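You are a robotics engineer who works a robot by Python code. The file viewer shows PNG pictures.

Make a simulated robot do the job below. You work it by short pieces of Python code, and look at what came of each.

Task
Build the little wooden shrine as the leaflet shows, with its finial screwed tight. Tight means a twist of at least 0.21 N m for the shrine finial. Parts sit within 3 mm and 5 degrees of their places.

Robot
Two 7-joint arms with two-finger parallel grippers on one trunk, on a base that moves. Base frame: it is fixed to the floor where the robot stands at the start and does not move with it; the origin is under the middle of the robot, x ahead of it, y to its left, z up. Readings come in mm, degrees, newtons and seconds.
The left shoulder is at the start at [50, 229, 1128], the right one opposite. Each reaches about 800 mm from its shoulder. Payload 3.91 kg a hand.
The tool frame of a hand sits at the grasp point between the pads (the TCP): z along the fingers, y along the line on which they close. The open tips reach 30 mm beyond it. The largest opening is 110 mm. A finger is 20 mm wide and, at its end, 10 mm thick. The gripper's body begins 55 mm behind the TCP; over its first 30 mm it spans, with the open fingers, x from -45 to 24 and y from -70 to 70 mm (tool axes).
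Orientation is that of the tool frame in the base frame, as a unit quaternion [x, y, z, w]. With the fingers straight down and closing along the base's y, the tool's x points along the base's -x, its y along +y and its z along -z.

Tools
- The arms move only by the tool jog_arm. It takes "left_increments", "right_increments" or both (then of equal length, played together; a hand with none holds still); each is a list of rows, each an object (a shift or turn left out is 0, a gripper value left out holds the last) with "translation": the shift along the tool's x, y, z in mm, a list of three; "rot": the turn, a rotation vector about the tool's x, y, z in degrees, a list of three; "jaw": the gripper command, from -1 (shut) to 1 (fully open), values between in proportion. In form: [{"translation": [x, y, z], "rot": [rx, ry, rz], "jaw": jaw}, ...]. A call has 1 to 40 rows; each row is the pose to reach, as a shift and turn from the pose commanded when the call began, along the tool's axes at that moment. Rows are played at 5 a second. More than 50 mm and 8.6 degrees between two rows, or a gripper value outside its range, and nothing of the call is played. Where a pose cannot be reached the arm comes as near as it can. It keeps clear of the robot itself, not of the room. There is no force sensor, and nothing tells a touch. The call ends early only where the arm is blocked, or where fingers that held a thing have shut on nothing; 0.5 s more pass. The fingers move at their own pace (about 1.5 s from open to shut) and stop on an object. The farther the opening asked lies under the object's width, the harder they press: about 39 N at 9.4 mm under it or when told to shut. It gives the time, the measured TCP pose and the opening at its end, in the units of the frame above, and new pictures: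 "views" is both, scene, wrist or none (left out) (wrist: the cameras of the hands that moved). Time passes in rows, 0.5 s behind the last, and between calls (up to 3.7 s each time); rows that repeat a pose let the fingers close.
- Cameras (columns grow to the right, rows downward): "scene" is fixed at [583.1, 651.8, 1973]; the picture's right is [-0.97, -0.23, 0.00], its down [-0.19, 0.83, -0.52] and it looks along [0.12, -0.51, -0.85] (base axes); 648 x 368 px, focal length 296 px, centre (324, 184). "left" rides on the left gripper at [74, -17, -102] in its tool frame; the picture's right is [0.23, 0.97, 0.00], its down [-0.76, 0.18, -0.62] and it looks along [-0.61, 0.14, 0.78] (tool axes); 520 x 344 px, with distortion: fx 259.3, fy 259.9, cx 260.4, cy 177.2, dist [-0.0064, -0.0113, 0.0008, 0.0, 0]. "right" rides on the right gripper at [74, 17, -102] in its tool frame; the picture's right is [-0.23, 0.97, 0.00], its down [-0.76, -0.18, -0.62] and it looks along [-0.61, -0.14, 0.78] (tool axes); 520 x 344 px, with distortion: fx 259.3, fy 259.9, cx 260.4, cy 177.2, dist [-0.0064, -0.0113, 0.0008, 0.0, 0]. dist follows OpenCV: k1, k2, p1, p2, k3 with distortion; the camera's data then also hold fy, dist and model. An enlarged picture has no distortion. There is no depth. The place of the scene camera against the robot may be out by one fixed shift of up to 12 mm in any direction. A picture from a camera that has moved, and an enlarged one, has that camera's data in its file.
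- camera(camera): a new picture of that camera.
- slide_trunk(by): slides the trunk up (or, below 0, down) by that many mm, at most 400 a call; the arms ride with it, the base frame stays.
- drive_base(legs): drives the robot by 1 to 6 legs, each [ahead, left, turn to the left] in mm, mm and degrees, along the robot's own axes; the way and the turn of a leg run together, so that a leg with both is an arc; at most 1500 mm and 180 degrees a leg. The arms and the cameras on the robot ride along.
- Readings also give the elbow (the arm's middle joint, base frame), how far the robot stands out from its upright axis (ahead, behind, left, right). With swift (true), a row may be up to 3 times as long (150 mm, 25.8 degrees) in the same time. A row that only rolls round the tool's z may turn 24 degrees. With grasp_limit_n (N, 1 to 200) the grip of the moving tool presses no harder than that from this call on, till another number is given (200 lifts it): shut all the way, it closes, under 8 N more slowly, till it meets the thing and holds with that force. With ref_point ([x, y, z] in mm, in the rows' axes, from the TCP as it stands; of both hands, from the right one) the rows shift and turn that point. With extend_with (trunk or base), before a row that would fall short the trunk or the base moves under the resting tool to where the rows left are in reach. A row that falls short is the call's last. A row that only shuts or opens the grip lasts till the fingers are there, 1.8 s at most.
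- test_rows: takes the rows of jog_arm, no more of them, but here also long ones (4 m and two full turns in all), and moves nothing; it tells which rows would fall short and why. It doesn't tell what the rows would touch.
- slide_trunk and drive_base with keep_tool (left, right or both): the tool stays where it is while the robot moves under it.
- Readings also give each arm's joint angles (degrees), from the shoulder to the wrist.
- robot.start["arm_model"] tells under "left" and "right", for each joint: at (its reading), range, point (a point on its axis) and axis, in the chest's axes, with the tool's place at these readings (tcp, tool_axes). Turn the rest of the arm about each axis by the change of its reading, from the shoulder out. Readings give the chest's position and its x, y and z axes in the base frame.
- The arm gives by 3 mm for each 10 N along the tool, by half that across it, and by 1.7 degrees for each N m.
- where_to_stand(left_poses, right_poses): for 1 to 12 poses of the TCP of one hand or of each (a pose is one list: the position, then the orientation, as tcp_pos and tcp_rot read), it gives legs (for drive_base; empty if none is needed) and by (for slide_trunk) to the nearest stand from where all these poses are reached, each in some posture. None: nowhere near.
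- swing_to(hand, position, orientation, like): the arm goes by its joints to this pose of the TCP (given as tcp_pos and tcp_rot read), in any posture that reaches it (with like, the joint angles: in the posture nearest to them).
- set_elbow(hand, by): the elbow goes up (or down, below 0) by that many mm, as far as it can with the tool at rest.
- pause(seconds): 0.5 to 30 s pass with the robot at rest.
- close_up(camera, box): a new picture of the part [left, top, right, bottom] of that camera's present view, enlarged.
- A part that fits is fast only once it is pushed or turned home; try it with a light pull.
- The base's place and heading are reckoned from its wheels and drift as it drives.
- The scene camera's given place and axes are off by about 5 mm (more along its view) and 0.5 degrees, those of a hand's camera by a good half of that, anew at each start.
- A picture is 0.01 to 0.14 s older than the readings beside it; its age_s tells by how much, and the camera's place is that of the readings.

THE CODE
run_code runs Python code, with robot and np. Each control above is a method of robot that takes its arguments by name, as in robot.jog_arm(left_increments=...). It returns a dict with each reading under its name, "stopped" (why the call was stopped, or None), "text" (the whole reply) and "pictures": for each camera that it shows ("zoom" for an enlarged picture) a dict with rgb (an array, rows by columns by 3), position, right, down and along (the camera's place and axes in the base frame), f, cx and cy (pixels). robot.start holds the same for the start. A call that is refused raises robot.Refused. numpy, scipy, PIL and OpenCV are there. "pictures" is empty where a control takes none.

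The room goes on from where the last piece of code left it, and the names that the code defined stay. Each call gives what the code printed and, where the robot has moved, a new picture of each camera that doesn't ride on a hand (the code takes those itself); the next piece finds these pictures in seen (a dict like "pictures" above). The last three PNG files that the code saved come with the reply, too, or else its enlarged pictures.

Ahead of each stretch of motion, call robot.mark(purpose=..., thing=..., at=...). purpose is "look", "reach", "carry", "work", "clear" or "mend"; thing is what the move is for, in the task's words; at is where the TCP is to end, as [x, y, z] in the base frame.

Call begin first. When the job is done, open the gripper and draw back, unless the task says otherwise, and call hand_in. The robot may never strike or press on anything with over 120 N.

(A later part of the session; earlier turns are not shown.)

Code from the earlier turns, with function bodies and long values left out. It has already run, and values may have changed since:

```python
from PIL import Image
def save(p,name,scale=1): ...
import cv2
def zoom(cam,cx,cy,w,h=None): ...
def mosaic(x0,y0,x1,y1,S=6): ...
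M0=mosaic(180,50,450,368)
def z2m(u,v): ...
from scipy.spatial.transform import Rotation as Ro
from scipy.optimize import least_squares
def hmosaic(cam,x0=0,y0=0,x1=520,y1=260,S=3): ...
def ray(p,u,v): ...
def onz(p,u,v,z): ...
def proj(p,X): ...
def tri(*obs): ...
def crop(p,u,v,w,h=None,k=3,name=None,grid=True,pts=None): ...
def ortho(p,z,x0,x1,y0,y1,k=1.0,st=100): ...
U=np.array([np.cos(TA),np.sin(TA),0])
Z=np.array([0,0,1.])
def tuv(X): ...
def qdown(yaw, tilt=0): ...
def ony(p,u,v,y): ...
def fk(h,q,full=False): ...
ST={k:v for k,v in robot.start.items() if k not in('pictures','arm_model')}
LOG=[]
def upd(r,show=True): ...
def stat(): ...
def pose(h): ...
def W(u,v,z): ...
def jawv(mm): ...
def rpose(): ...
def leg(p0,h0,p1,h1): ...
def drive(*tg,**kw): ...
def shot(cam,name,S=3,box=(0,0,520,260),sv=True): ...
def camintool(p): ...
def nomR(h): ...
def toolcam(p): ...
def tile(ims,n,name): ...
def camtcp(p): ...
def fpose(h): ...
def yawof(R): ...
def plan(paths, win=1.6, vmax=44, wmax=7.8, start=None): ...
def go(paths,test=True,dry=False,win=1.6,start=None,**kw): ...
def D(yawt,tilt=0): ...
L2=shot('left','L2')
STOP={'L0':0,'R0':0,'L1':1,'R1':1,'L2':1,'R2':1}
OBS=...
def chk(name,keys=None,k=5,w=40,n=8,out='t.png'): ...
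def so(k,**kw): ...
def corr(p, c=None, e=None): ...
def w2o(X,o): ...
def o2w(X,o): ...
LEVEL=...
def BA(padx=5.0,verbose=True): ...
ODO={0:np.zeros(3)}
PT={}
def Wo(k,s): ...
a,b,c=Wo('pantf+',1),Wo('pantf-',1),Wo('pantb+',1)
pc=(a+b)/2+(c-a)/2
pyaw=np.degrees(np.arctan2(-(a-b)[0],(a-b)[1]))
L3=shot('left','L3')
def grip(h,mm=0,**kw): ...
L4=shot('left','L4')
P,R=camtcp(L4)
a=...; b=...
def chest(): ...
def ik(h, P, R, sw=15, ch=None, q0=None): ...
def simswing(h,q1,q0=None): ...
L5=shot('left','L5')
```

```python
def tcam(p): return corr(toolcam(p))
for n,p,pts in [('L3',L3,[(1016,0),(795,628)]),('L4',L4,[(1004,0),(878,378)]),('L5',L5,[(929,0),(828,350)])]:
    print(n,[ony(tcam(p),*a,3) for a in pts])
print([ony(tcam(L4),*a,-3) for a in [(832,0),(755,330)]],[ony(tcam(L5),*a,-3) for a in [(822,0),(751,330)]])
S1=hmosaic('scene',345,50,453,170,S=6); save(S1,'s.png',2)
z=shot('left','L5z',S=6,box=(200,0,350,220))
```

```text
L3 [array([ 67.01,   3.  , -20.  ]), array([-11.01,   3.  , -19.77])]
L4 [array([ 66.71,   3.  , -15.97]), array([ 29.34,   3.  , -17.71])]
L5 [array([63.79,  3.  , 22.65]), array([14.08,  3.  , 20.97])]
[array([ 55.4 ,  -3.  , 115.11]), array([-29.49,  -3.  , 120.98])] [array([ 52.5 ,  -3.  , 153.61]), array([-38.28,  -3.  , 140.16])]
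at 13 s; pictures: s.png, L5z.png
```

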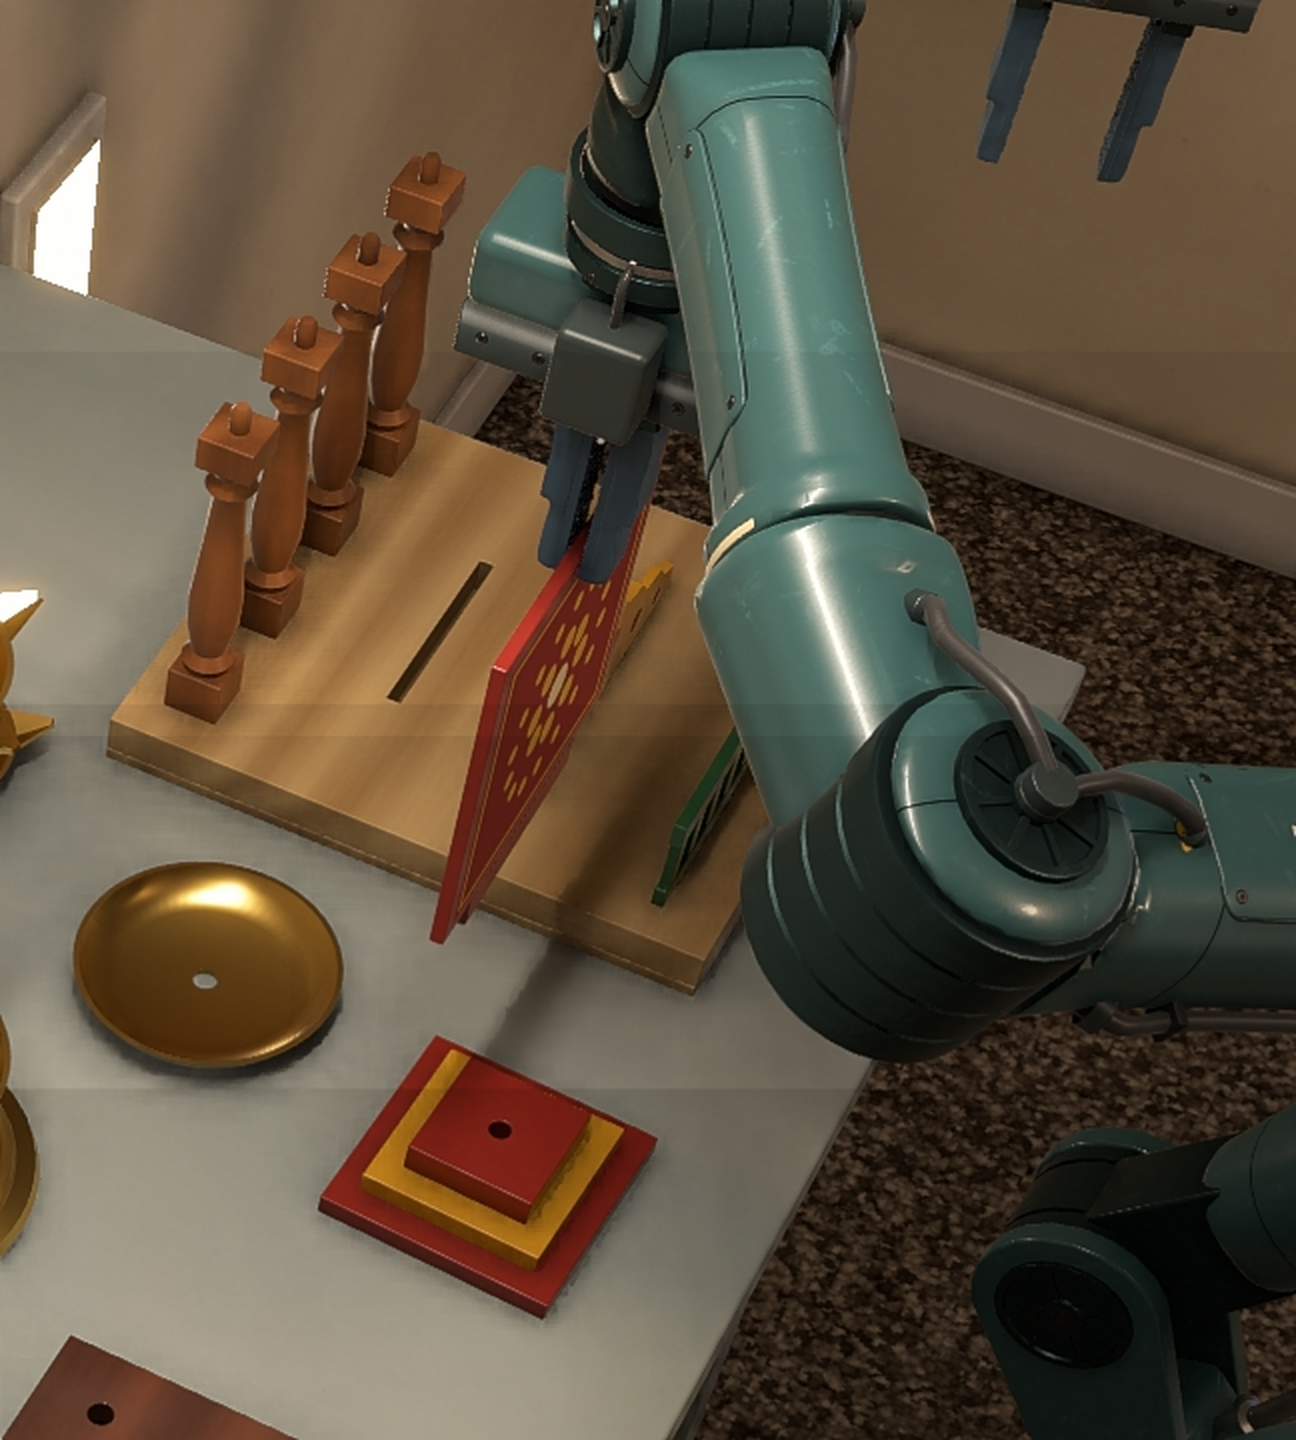

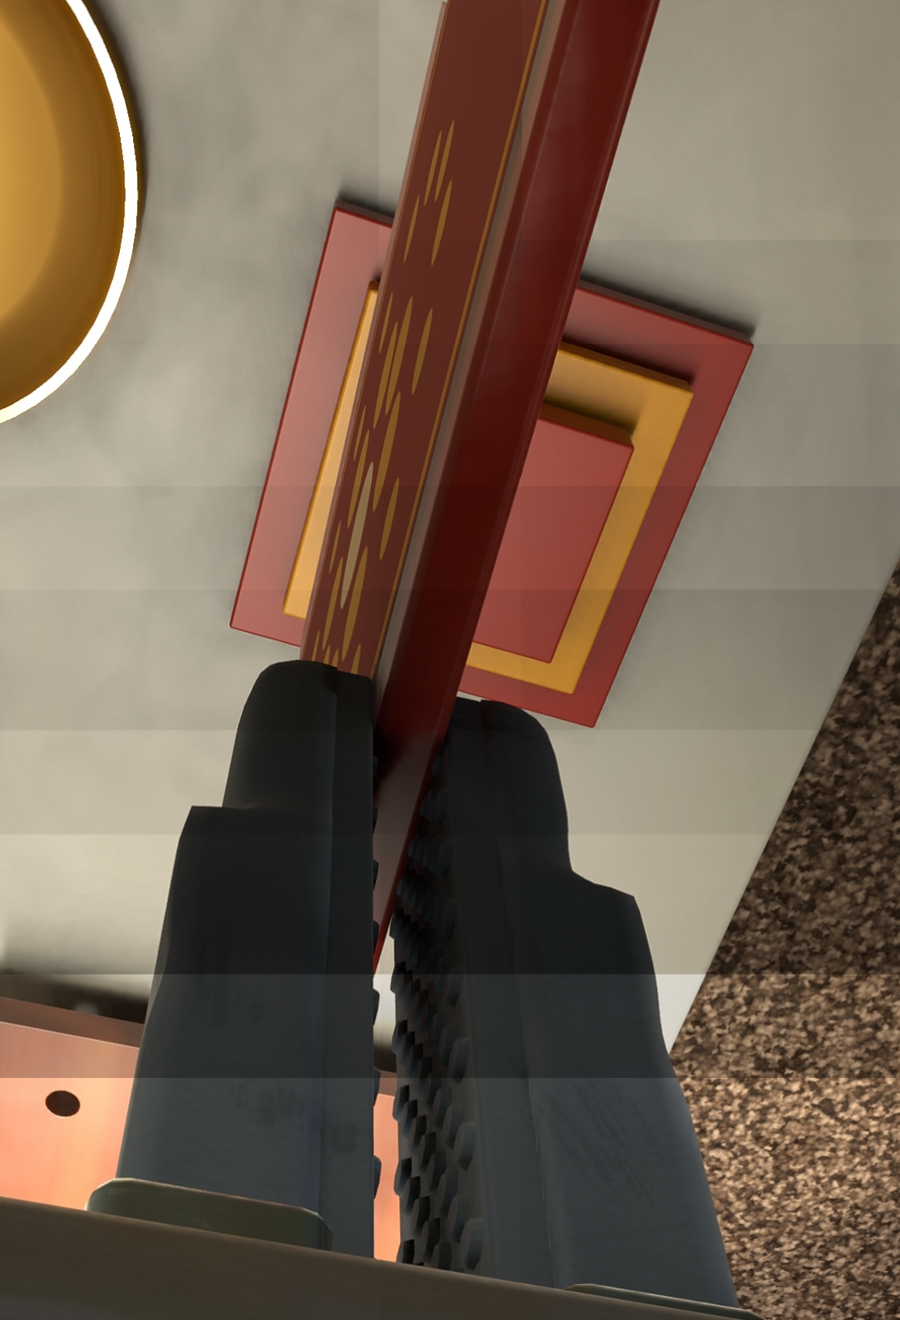

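```python
A=M0['rgb'][0:720,990:990+630].astype(float); B=S1['rgb'][0:720,0:630].astype(float)
g=lambda x: cv2.cvtColor(x.astype(np.uint8),cv2.COLOR_RGB2GRAY)
Image.fromarray(np.dstack([g(A),g(B),g(B)])).resize((1260,1440),Image.BICUBIC).save('d.png')
r=robot.camera(camera='left'); print({k:v for k,v in r.items() if k!='pictures'})
z2=shot('left','L5z2',S=6,box=(200,0,350,220),sv=False)
print(cv2.phaseCorrelate(g(z['rgb'])[100:600,360:480].astype(np.float32),g(z2['rgb'])[100:600,360:480].astype(np.float32)))
print(LOG[-2]['text']);print(LOG[-1]['text'])
```

```text
{'stopped': None, 'text': 'taken', 'taken': ''}
((0.011161141056014401, -0.0020128016845433194), 0.9885643487294515)
clock: 9.9
left_tcp_pos: [561.3, -612.9, 944.6]
left_tcp_rot: [-0.599, 0.8, 0.001, 0.001]
left_finger_gap: 5.5
left_joint angles: [95.1, 6.7, -97.2, 64.3, -82.6, 86.3, -32.7]
left_elbow: [457.8, -332.8, 1152.3]
right_tcp_pos: [348.8, -775.8, 1021.4]
right_tcp_rot: [0.72, 0.694, 0.001, 0.004]
right_finger_gap: 40.2
right_joint angles: [-35.5, 137.2, 40.8, 119.9, -59.4, 68.4, -50.2]
right_elbow: [113.4, -933.4, 1312.2]
left joints allow a turn about the tool's z of: [140.0, -210.0]
trunk travel left (down, up): [-348.0, 155.0]
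robot x, y, heading: [44.6, -464.5, -16.4]
stands out: [595.0, 295.0, 311.0, 502.0]
chest position: [44.5, -464.5, 1127.2]
chest axes: [[0.9584, -0.2853, 0.0], [0.2853, 0.9584, 0.0], [0.0, 0.0, 1.0]]
clock: 12.5
left_tcp_pos: [521.2, -384.3, 1105.2]
left_tcp_rot: [-0.6, 0.8, -0.001, 0.001]
left_finger_gap: 4.8
left_joint angles: [113.3, 47.3, -89.9, 101.2, -71.0, 103.7, -33.5]
left_elbow: [416.9, -113.6, 1219.6]
right_tcp_pos: [348.8, -775.9, 1021.3]
right_tcp_rot: [0.721, 0.693, 0.001, 0.003]
right_finger_gap: 40.2
right_joint angles: [-35.6, 137.2, 40.7, 120.0, -59.6, 68.2, -50.1]
right_elbow: [112.7, -934.5, 1311.5]
left joints allow a turn about the tool's z of: [140.0, -210.0]
trunk travel left (down, up): [-348.0, 155.0]
robot x, y, heading: [44.7, -464.5, -16.4]
stands out: [490.0, 295.0, 505.0, 502.0]
chest position: [43.8, -465.1, 1127.4]
chest axes: [[0.9584, -0.2853, -0.0001], [0.2853, 0.9584, 0.0], [0.0, 0.0, 1.0]]
at 13 s; pictures: d.png
```

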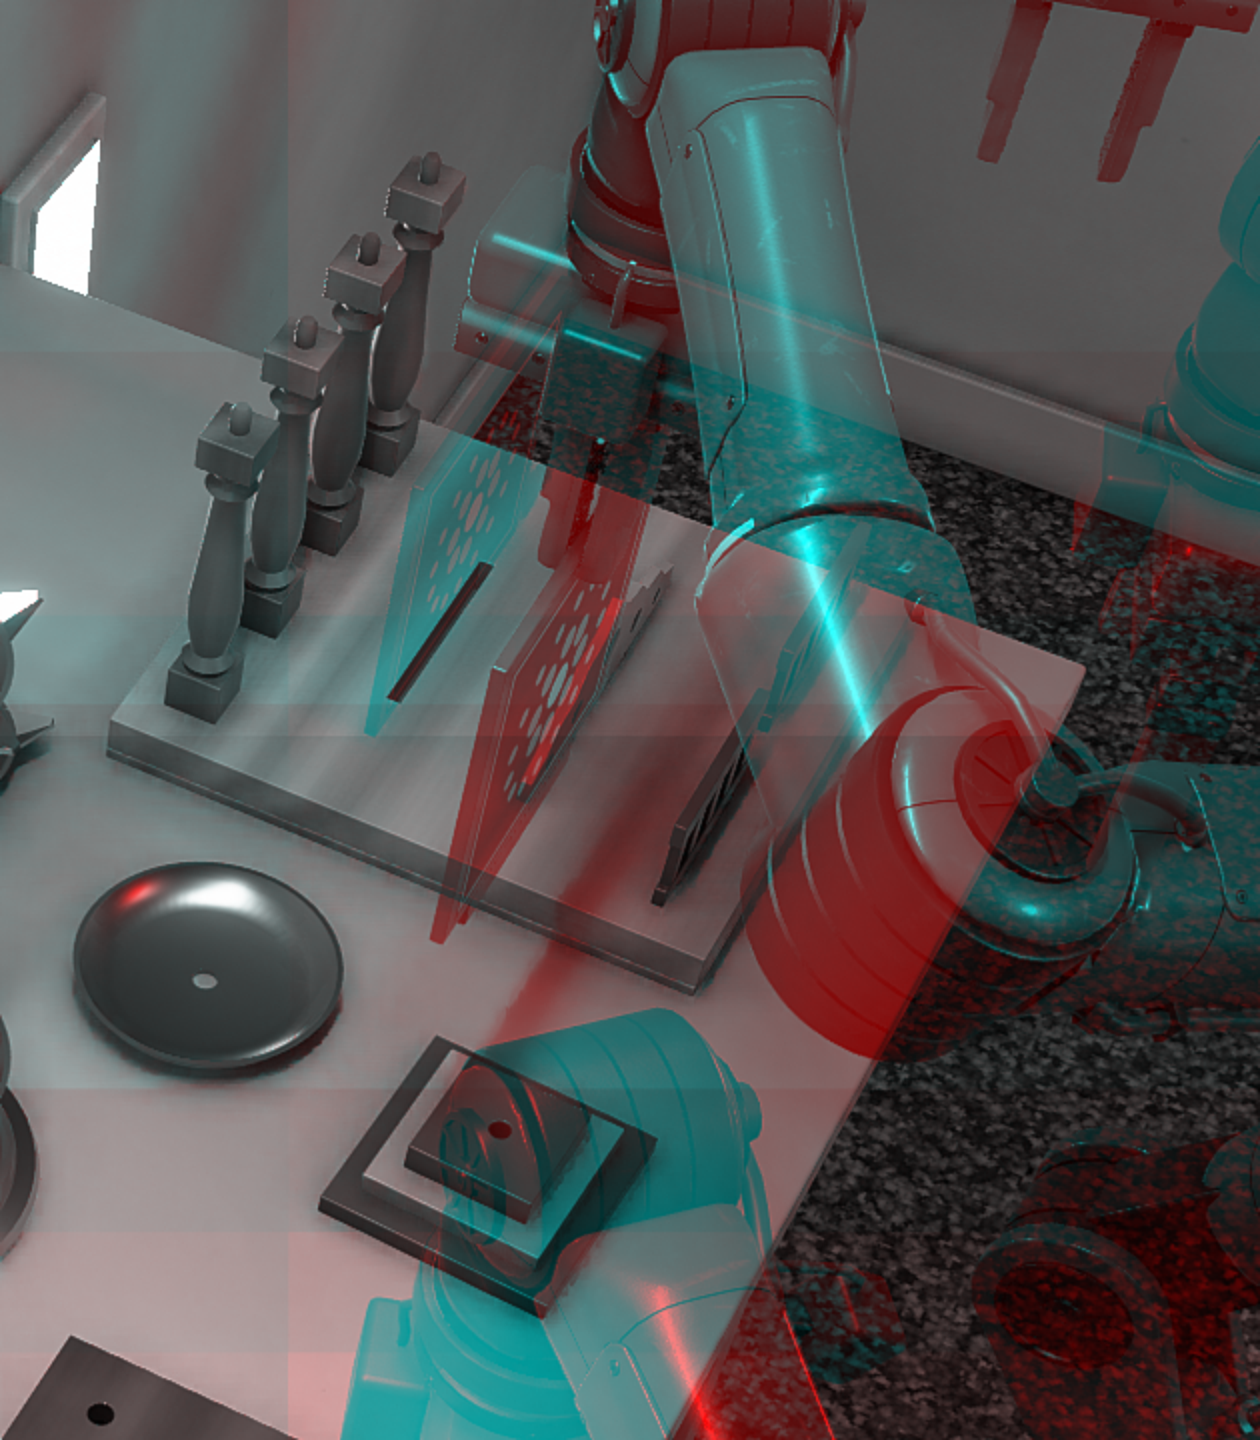

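```python
q,L,e=ik('right',W(571,-484,945),D(-89.5),5)
robot.mark(purpose='reach',thing='side rail',at=list(W(571,-484,880)))
r=robot.swing_to(hand='right',position=[float(x) for x in W(571,-484,945)],orientation=[float(x) for x in D(-89.5).as_quat()],like=[float(x) for x in q]); upd(r)
R3=shot('right','R3'); STOP['R3']=1
z2=shot('left','L6z',S=6,box=(200,0,350,220))
print(cv2.phaseCorrelate(g(z['rgb'])[100:600,360:480].astype(np.float32),g(z2['rgb'])[100:600,360:480].astype(np.float32)))
```

```text
Traceback (most recent call last):
  File "code21", line 4, in <module>
    r=robot.swing_to(hand='right',position=[float(x) for x in W(571,-484,945)],orientation=[float(x) for x in D(-89.5).as_quat()],like=[float(x) for x in q]); upd(r)
Refused: it found no way there; nothing moved
at 13 s; pictures: scene
```

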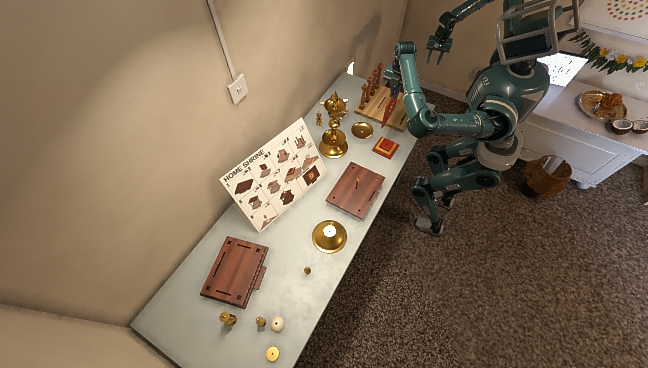

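```python
print(robot.test_rows(**plan({'right':[dict(P=W(571,-484,945),R=D(-89.5)),dict(P=W(571,-484,880)),dict(P=W(571,-600,1080)),dict(P=W(740,-480,1000)),dict(P=W(740,-480,890))]}))['text'])
def dev(h,q1):
    c,Rc=chest(); q0=np.array(ST[h+'_joint angles']); ts=np.linspace(0,1,21)
    ps=np.array([fk(h,q0+(q1-q0)*t)[0] for t in ts]); ln=ps[0]+np.outer(ts,ps[-1]-ps[0])
    return np.linalg.norm(ps-ln,axis=1).max(), max(np.linalg.norm(p-ln,axis=1).min() for p in ps), ps[:,2].min()-min(ps[0,2],ps[-1,2])
for v,zz in ((-484,945),(-484,990),(-540,980),(-600,1000)):
  for sw in (-20,-10,5,20):
    q,L,e=ik('right',W(571,v,zz),D(-89.5),sw); print(v,zz,sw,q,np.array(dev('right',q)))
```

```text
right hand would fall short: row 4, 5, 6, 7, 8, 14, 15, 16, 17, 18, 19, 20 (row 4: joint 1, 2 at its end (1 is at the shoulder); short by 20.0 mm and 2.0 degrees; another posture of the arm reaches the last pose; with extend_with the robot looks for a place from which the rows are in reach)
-484 945 -20 [  73.23   23.9   -69.94  109.79 -100.5   107.17   -8.41] [235.32 178.83 -35.92]
-484 945 -10 [ 81.8   26.03 -79.49 109.79 -94.66  98.94  -7.29] [227.32 172.36 -25.04]
-484 945 5 [ 95.26  26.67 -94.41 109.79 -86.26  86.5   -7.19] [214.98 162.31  -8.46]
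-484 945 20 [ 108.36   24.21 -108.99  109.79  -77.57   74.18   -8.96] [202.   153.38   0.  ]
-484 990 -20 [ 78.09  22.78 -66.82 108.94 -94.84 110.9   -6.98] [230.68 172.27 -48.57]
-484 990 -10 [ 86.41  25.32 -76.21 108.94 -89.11 102.65  -6.68] [223.14 166.58 -37.98]
-484 990 5 [ 99.69  26.66 -91.06 108.94 -80.74  90.32  -7.78] [211.66 158.24 -22.25]
-484 990 20 [ 112.89   24.89 -105.83  108.94  -71.95   78.29  -10.71] [199.79 150.66  -7.33]
-540 980 -20 [ 75.09  33.   -64.63 114.5  -94.72 110.56 -12.15] [210.93 172.43 -35.73]
-540 980 -10 [ 84.53  35.82 -75.59 114.5  -89.41 102.03 -11.83] [205.17 167.56 -27.64]
-540 980 5 [ 99.9   37.04 -93.2  114.5  -81.65  89.28 -12.83] [195.73 160.71 -15.74]
-540 980 20 [ 114.89   34.49 -110.43  114.49  -73.46   76.79  -15.6 ] [184.84 152.98  -3.87]
-600 1000 -20 [ 75.18  43.07 -60.02 117.32 -90.85 112.38 -18.77] [190.   173.74 -31.22]
-600 1000 -10 [ 86.05  46.43 -73.1  117.32 -85.92 103.72 -19.03] [186.99 170.69 -26.37]
-600 1000 5 [104.51  47.77 -94.83 117.32 -78.63  90.85 -20.78] [181.05 166.48 -20.21]
-600 1000 20 [ 122.09   44.42 -115.69  117.32  -70.78   78.31  -24.21] [172.18 158.82 -14.02]
at 13 s; pictures: scene
```

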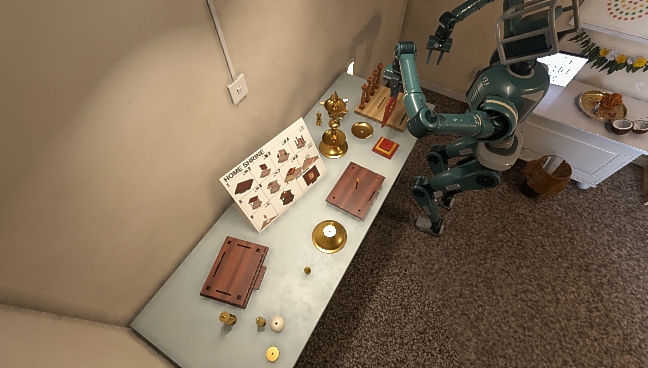

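```python
fl=lambda a:[float(x) for x in a]
for v,zz,sw in ((-484,955,28),(-500,970,25),(-540,980,20),(-600,1000,15)):
    q,L,e=ik('right',W(571,v,zz),D(-89.5),sw)
    try:
        r=robot.swing_to(hand='right',position=fl(W(571,v,zz)),orientation=fl(D(-89.5).as_quat()),like=fl(q)); print('ok',v,zz,sw); upd(r); break
    except robot.Refused as ex: print(v,zz,sw,ex)
R3=shot('right','R3'); STOP['R3']=1
z2=shot('left','L6z',S=6,box=(200,0,350,220))
print(cv2.phaseCorrelate(g(z['rgb'])[100:600,360:480].astype(np.float32),g(z2['rgb'])[100:600,360:480].astype(np.float32)))
```

```text
-484 955 28 it found no way there; nothing moved
-500 970 25 it found no way there; nothing moved
-540 980 20 it found no way there; nothing moved
ok -600 1000 15
t 17.9 stopped None robot [44.6, -464.5, -16.4] uv [ 179.94 -431.06 1128.1 ] out [490.0, 295.0, 505.0, 506.0]
  left [ 521.3 -384.4 1105.2] uv [ 611.21 -214.34] yaw 73.74 zdir(deg) [ 0.16 -0.02] gap 4.8 q [113.5, 47.2, -89.9, 101.1, -70.9, 103.7, -33.6] elb uv [ 431.95   14.3  1217.1 ]
  right [ 370.  -740.2 1001.1] uv [ 571.08 -598.88] yaw -106.58 zdir(deg) [-0.16  0.02] gap 40.2 q [114.1, 46.4, -106.1, 117.2, -74.4, 84.2, -22.3] elb uv [ 442.7 -864.4 1216.6]
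((-0.762878024143312, 0.08504403231802371), 0.8610918463389079)
at 18 s; pictures: scene, R3.png, L6z.png
```

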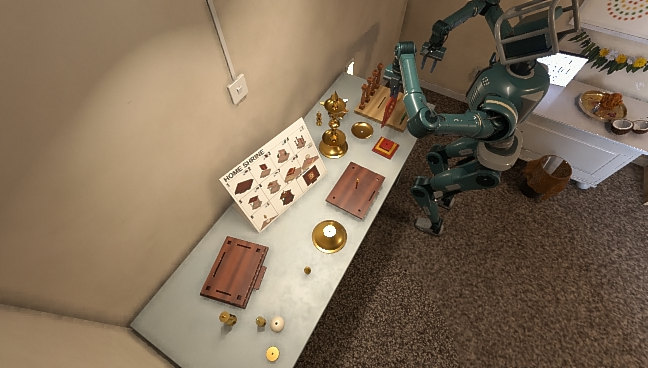

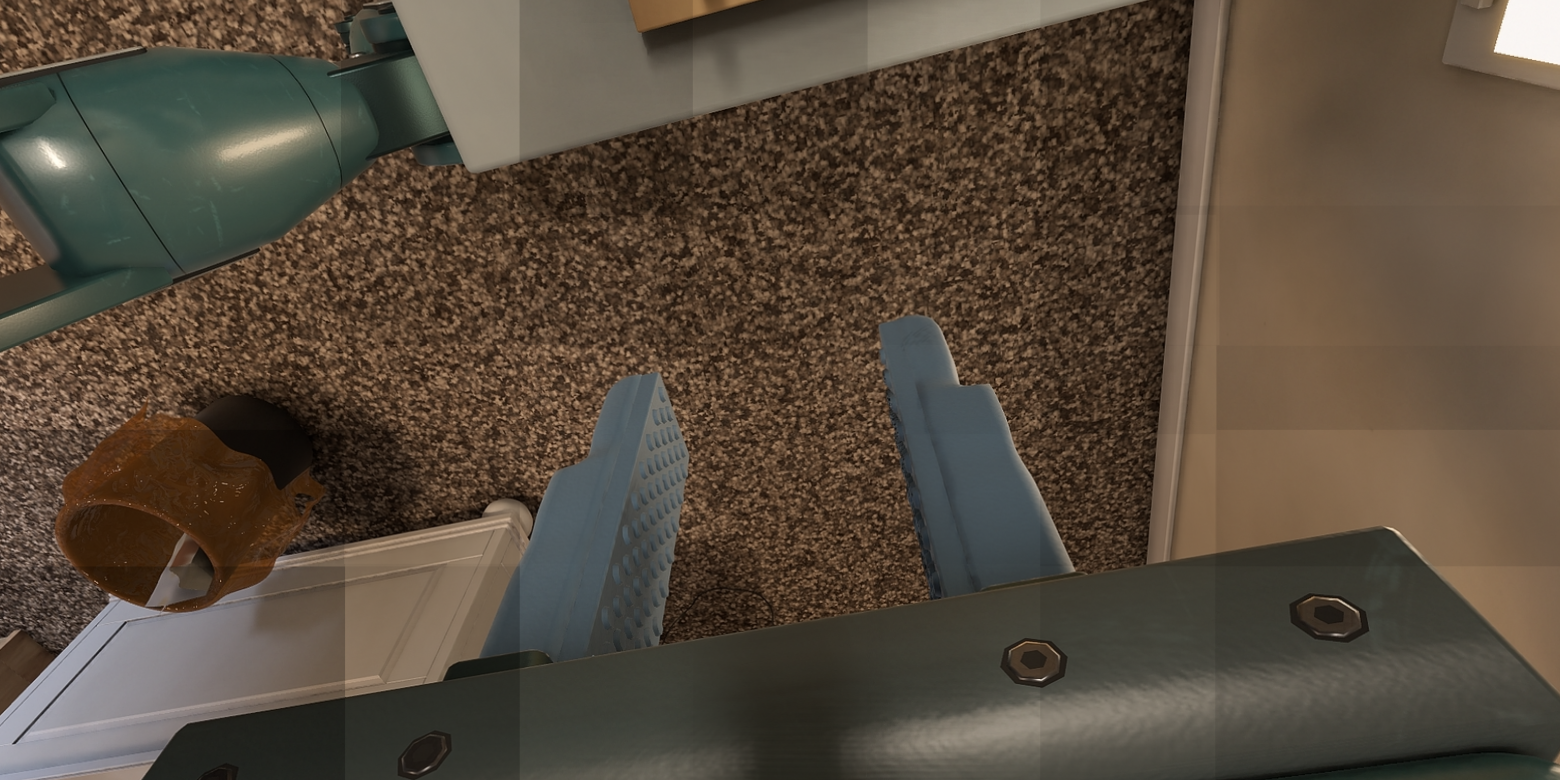

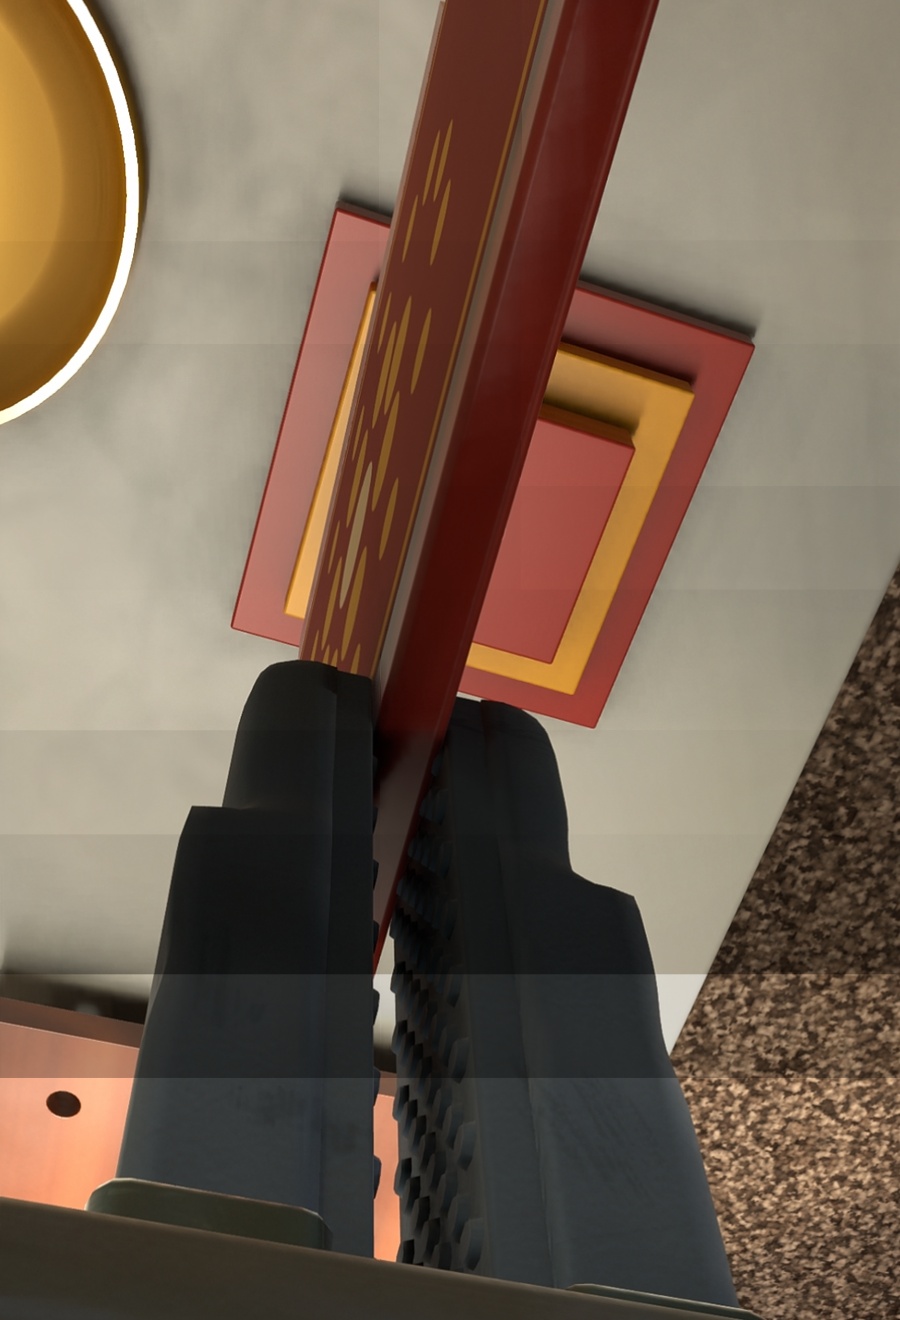

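```python
go({'right':[dict(P=W(571,-484,925),R=D(-89.5))]})
R4=shot('right','R4'); STOP['R4']=1
def fp(h):
    P,R=fpose(h); print(h,'P',P,'uv',tuv(P)[:2],'yaw %.2f'%yawof(R),'tilt',np.degrees(R.as_matrix()[:2,2])); return P,R
fp('right')
```

```text
rows 5
t 19.4 stopped None robot [44.6, -464.5, -16.4] uv [ 178.13 -431.62 1126.  ] out [490.0, 295.0, 505.0, 403.0]
  left [ 521.4 -384.5 1105.1] uv [ 611.33 -214.4 ] yaw 73.74 zdir(deg) [ 0.16 -0.02] gap 4.8 q [113.5, 47.2, -89.9, 101.0, -70.8, 103.7, -33.6] elb uv [ 431.95   14.3  1217.1 ]
  right [ 405.3 -632.7  924.5] uv [ 573.25 -485.76] yaw -106.58 zdir(deg) [0.09 0.07] gap 40.2 q [104.4, 24.6, -108.2, 109.5, -81.4, 74.4, -8.2] elb uv [ 515.85 -769.11 1194.1 ]
right P [ 405.93 -632.16  925.43] uv [ 573.69 -485.05] yaw -106.54 tilt [ 0.11 -0.  ]
at 19 s; pictures: scene, R4.png
```

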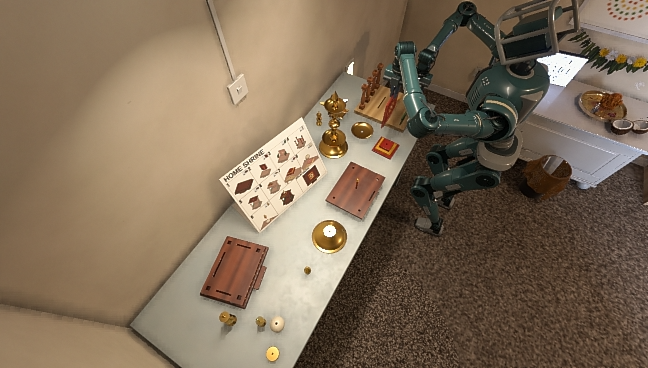

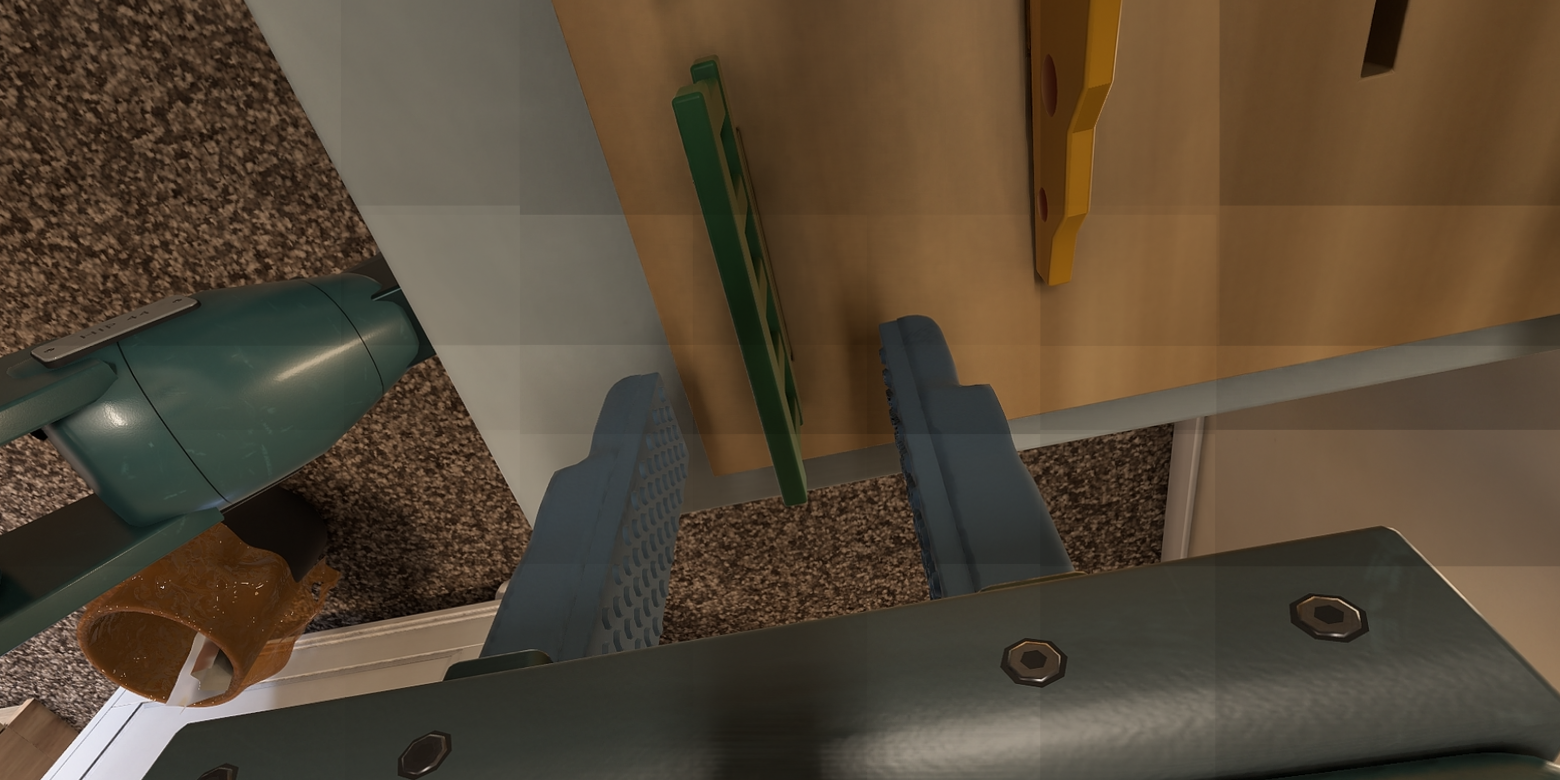

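```python
so('r1f+',R4=(672,99),L2=(1230,252),L3=(1403,391),R0=(379,463)); so('r1b+',R4=(703,94),L2=(1218,250),L3=(1387,388),R0=(377,474))
so('r1f-',R4=(784,506),R1=(1483,178),R0=(174,452)); so('r1b-',R4=(807,503),R1=(1482,193),R0=(172,462))
so('trf-',R4=(714,475),R3=(638,33)); so('tc',R3=(470,174)); so('dish',L5=(543,78.5)); so('stb-',L5=(767,105)); so('stb+',L5=(715,314)); so('rcb-',L5=(591,509)); so('rb-',L5=(631,551.5),M0=(1040.3,707))
so('stf-',L5=(977,172),R0=(838,352)); so('stf+',L5=(897,364),R0=(1030,374))
so('p2f+',L3=(0,0)); OBS['p2f+'].pop('L3'); so('p3f+',L3=(252,381)); so('trb+',L3=(423,509))
so('cr-f',R4=(1049,287),R1=(1438,310)); so('cr-b',R4=(1071,283),R1=(1437,321))
chk(['R3','R4','L5','L3','R1','R0','L2'],keys=['r1f+','r1b+','r1f-','r1b-','trf-','tc','dish','stb-','stb+','rcb-','rb-','stf-','stf+','p3f+','trb+','cr-f','cr-b'])
```

```text
at 19 s; pictures: t.png
```

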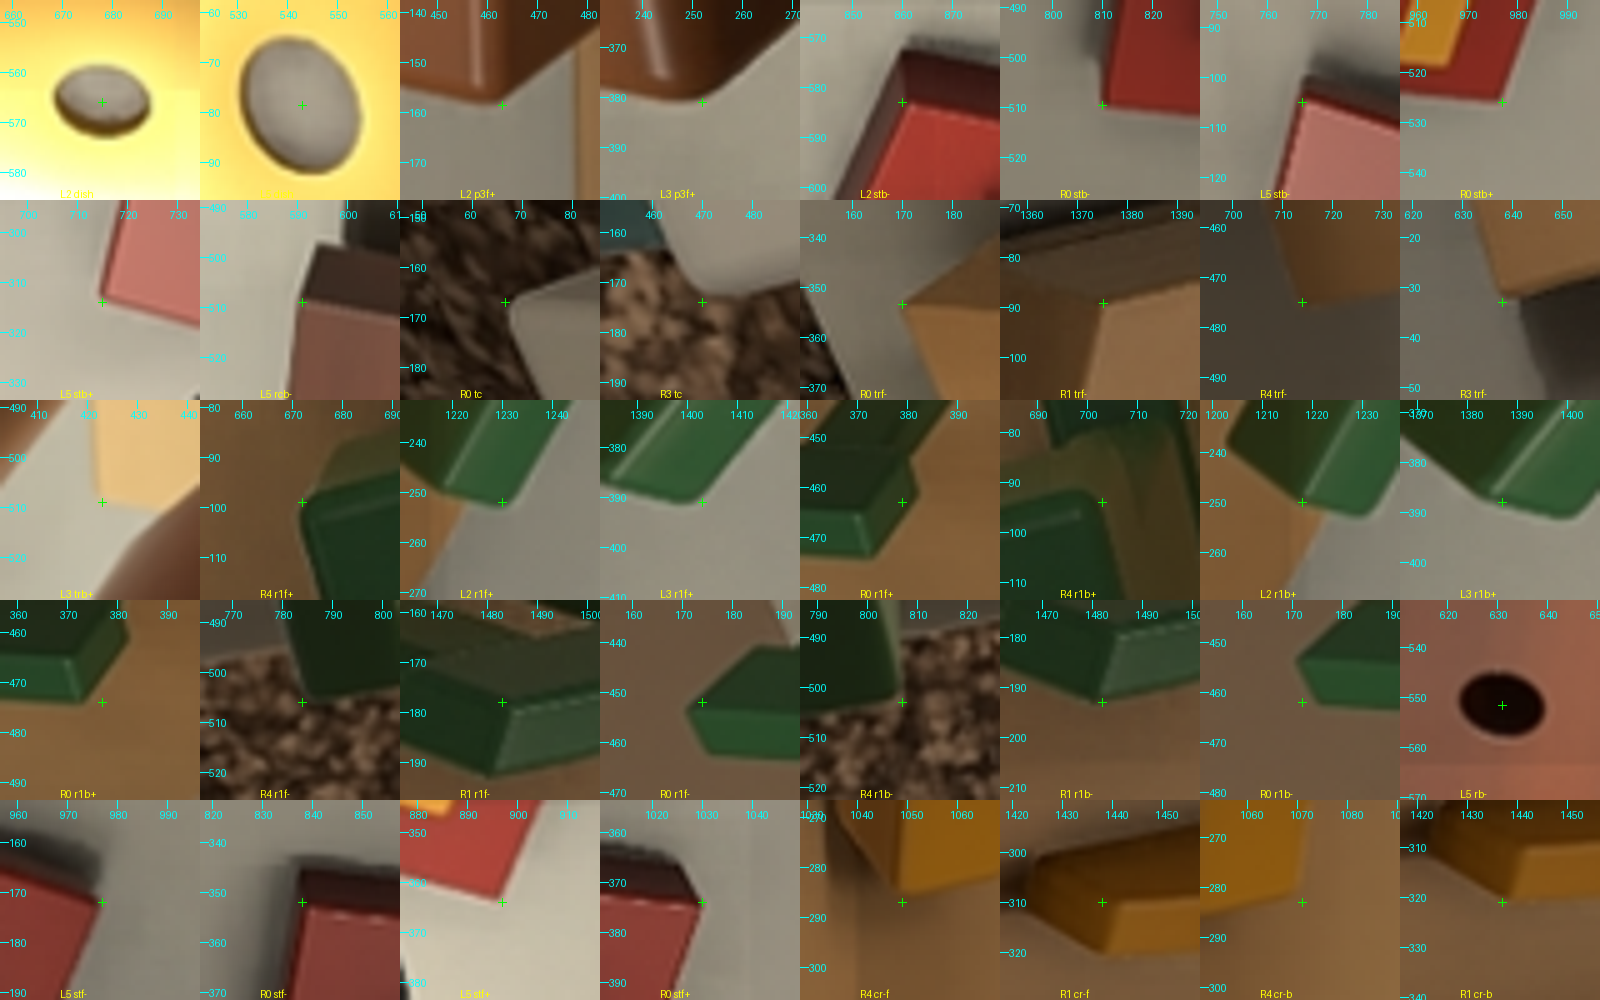

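```python
so('r1f+',R4=(670.5,103),L2=(1231,253.5),L3=(1401,392.3),R0=(376.5,465.5)); so('r1b+',R4=(701,98),L2=(1216.7,250),L3=(1383.5,388.5),R0=(373,474.7))
so('r1f-',R4=(785.5,506.3),R1=(1484.7,179),R0=(170.3,453.3)); so('r1b-',R4=(806.7,502.3),R1=(1480.7,193.3),R0=(175,462.7))
so('trf-',R4=(713,476.3),R3=(637.5,32.5)); so('tc',R3=(469,173.7)); so('dish',L5=(542.6,78.6)); so('stb-',L5=(767,103.3)); so('stb+',L5=(714.3,313.7)); so('rcb-',L5=(590.3,508.3)); so('rb-',L5=(631,551.3))
so('stf-',L5=(977,172.3),R0=(837.5,351.7)); so('stf+',L5=(897,363.7),R0=(1030,374.5)); so('trb+',L3=(421.5,509)); so('p3f+',L3=(250.5,381.5))
so('cr-f',R4=(1048,285.7),R1=(1440,309.3)); so('cr-b',R4=(1070.7,281.3),R1=(1438,321))
LEVEL[2]+=['stf-','stf+']; LEVEL[0]+=['rb-']; LEVEL.append(['r1f+','r1b+','r1f-','r1b-'])
BA(padx=1.0)
for k in ['r1f+','r1b+','r1f-','r1b-','trf-','tc','pantf+','pantb+','pantf-','p2peg','p2f+','cr-f','cr-b']: print(k,tuv(Wo(k,1)))
rc=np.mean([Wo(k,1) for k in ['r1f+','r1b+','r1f-','r1b-']],0); dd=Wo('r1f+',1)+Wo('r1b+',1)-Wo('r1f-',1)-Wo('r1b-',1); ryaw=np.degrees(np.arctan2(-dd[0],dd[1])); print(tuv(rc),ryaw)
```

```text
L0 rms 0.16 [] [ 0.04 -0.06 -0.01 -0.01 -0.01 -0.03]
L1 rms 0.42 [] [-0.02 -0.22 -0.28 -0.03  0.03 -0.09]
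L2 rms 0.35 [] [ 0.05 -0.04  0.66  0.03  0.02  0.03]
L3 rms 0.38 [] [-0.01  0.1  -0.28 -0.02 -0.03  0.  ]
L5 rms 0.31 [] [-0.21  0.04  0.02  0.02  0.05  0.03]
M0 rms 0.37 [] None
R0 rms 1.18 [('r1f+', array([-5.7, -0.4]))] [-0.04  0.06  0.09 -0.02  0.03  0.06]
R1 rms 0.33 [] [ 0.1  -0.09  0.05 -0.   -0.03 -0.05]
R3 rms 0.43 [] [ 0.35 -0.21 -0.13 -0.04 -0.1   0.  ]
R4 rms 0.31 [] [-0.26  0.5   0.04  0.03  0.04 -0.04]
{'left': array([-5.81, -0.3 ,  2.39,  0.1 , -0.01, -0.06]), 'right': array([-2.39, -0.52, -0.86, -0.12, -0.16, -0.08]), 'scene': array([-0.71, -3.77,  2.47,  0.18, -0.19, -0.09])} 
pad [ 0.7   9.6  29.84  0.46] 
sd [0.37 0.27 1.21 0.06 0.08 0.08 0.39 0.32 1.21 0.08 0.1  0.07 2.79 2.33 4.07 0.13 0.13 0.07 0.54 0.1  0.93 0.4 ] 
odo {0: array([0., 0., 0.]), 1: array([0.67, 3.54, 0.58])}
r1f+ [ 564.3  -435.53  870.57]
r1b+ [ 569.84 -435.8   870.88]
r1f- [ 564.94 -528.75  870.74]
r1b- [ 570.36 -528.61  870.78]
trf- [ 537.75 -546.81  822.87]
tc [ 458.45 -576.66  797.72]
pantf+ [ 714.16 -345.12  962.98]
pantb+ [ 719.63 -344.97  962.99]
pantf- [ 715.22 -498.54  962.95]
p2peg [ 792.05 -390.63  985.17]
p2f+ [ 779.16 -377.95  973.04]
cr-f [ 639.92 -501.37  834.23]
cr-b [ 645.41 -501.16  834.96]
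[ 567.36 -482.17  870.74] -16.72164970736214
at 19 s; pictures: none, as the robot has not moved
```

```python
OBS['r1f+'].pop('R0')
go({'right':[dict(P=[rc[0],rc[1],900],R=qdown(-16.6-90),v=30),dict(P=[rc[0],rc[1],862],v=20)]})
P,R=fp('right'); print(tuv(rc))
R5=shot('right','R5',sv=False); STOP['R5']=1
if abs((P-rc)@U)<1.0:
    grip('right',0); fp('right'); R6=shot('right','R6'); STOP['R6']=1
else: save(R5,'R5.png')
```

```text
rows 5
t 20.9 stopped None robot [44.7, -464.5, -16.4] uv [ 178.16 -431.72 1126.  ] out [490.0, 295.0, 505.0, 396.0]
  left [ 521.4 -384.4 1105. ] uv [ 611.3  -214.31] yaw 73.74 zdir(deg) [ 0.16 -0.02] gap 4.8 q [113.5, 47.2, -89.9, 101.0, -70.8, 103.7, -33.6] elb uv [ 431.95   14.3  1217.1 ]
  right [ 400.1 -627.3  860.3] uv [ 566.7  -482.12] yaw -106.58 zdir(deg) [0.09 0.07] gap 40.2 q [97.6, 22.7, -112.7, 108.9, -89.7, 69.0, -5.2] elb uv [ 523.82 -758.3  1158.8 ]
right P [ 398.51 -627.19  861.13] uv [ 565.15 -482.48] yaw -106.53 tilt [0.04 0.04]
[ 567.36 -482.17  870.74]
at 21 s; pictures: scene, R5.png
```

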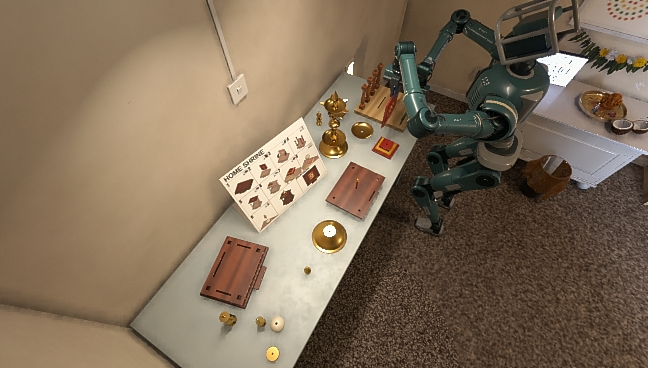

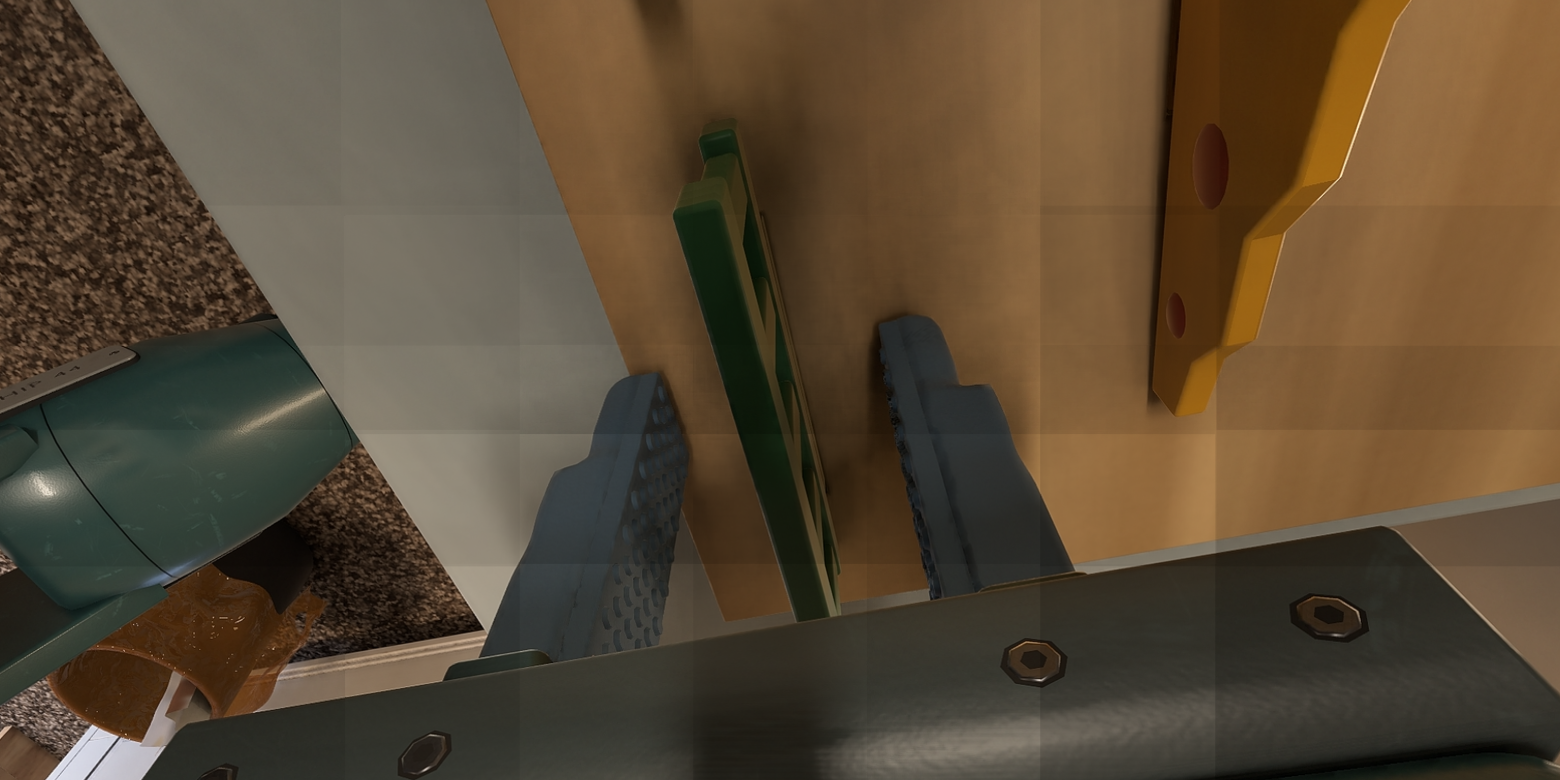

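```python
tc_=tcam(R5)
for a in [(671.5,215),(718,207),(796,620),(829,615)]: print(onz(tc_,*a,-9.7))
print(onz(tc_,723,621,861-822.9), onz(tc_,1175,416,861-834.6),onz(tc_,1205,412,861-834.6))
for i in range(3): fp('right')
```

```text
[47.16 -1.74 -9.7 ]
[46.8   3.75 -9.7 ]
[-20.75  -1.91  -9.7 ]
[-20.87   3.75  -9.7 ]
[-63.96 -29.69  38.1 ] [-19.35  73.09  26.4 ] [-19.74  78.58  26.4 ]
right P [ 398.51 -627.19  861.13] uv [ 565.15 -482.48] yaw -106.53 tilt [0.04 0.04]
right P [ 398.51 -627.19  861.13] uv [ 565.15 -482.48] yaw -106.53 tilt [0.04 0.04]
right P [ 398.51 -627.19  861.13] uv [ 565.15 -482.48] yaw -106.53 tilt [0.04 0.04]
at 21 s; pictures: none, as the robot has not moved
```

```python
def fpose(h):
    p=robot.camera(camera=h)['pictures'][h]; p['cam']=h
    P,R=camtcp(p); P2,R2=pose(h)
    return (P+P2)/2,Ro.concatenate([R,R2]).mean([.65,.35])
r=robot.jog_arm(right_increments=[{'translation':[0,1,0],'jaw':-1}]*4); upd(r); fp('right')
R6=shot('right','R6'); STOP['R6']=1
robot.mark(purpose='carry',thing='side rail',at=[987,330,875])
go({'right':[dict(d=[0,0,20],v=6,jaw=0)]}); fp('right')
R7=shot('right','R7'); STOP['R7']=1
```

```text
t 21.8 stopped None robot [44.7, -464.5, -16.4] uv [ 178.16 -431.72 1126.  ] out [490.0, 295.0, 505.0, 395.0]
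  left [ 521.4 -384.4 1105. ] uv [ 611.3  -214.31] yaw 73.74 zdir(deg) [ 0.16 -0.02] gap 4.8 q [113.5, 47.2, -89.9, 101.0, -70.8, 103.7, -33.6] elb uv [ 431.95   14.3  1217.1 ]
  right [ 400.6 -628.6  860.8] uv [ 567.56 -483.22] yaw -106.58 zdir(deg) [0.09 0.07] gap 5.1 q [97.6, 22.7, -112.7, 108.8, -89.7, 69.0, -5.3] elb uv [ 523.82 -758.3  1158.8 ]
right P [ 400.75 -627.55  860.8 ] uv [ 567.39 -482.16] yaw -106.62 tilt [0.1 0.1]
rows 5
t 23.1 stopped None robot [44.7, -464.5, -16.4] uv [ 178.16 -431.72 1126.  ] out [490.0, 295.0, 505.0, 398.0]
  left [ 521.4 -384.4 1105. ] uv [ 611.3  -214.31] yaw 73.74 zdir(deg) [ 0.16 -0.02] gap 4.8 q [113.5, 47.2, -89.9, 101.0, -70.8, 103.7, -33.6] elb uv [ 431.95   14.3  1217.1 ]
  right [ 401.3 -626.5  879.7] uv [ 567.61 -481.  ] yaw -106.58 zdir(deg) [0.09 0.07] gap 5.1 q [99.5, 23.3, -111.1, 109.6, -87.4, 70.8, -5.7] elb uv [ 519.   -764.06 1167.2 ]
right P [ 400.68 -626.99  880.02] uv [ 567.15 -481.66] yaw -106.60 tilt [0.11 0.07]
at 23 s; pictures: scene, R6.png, R7.png
```

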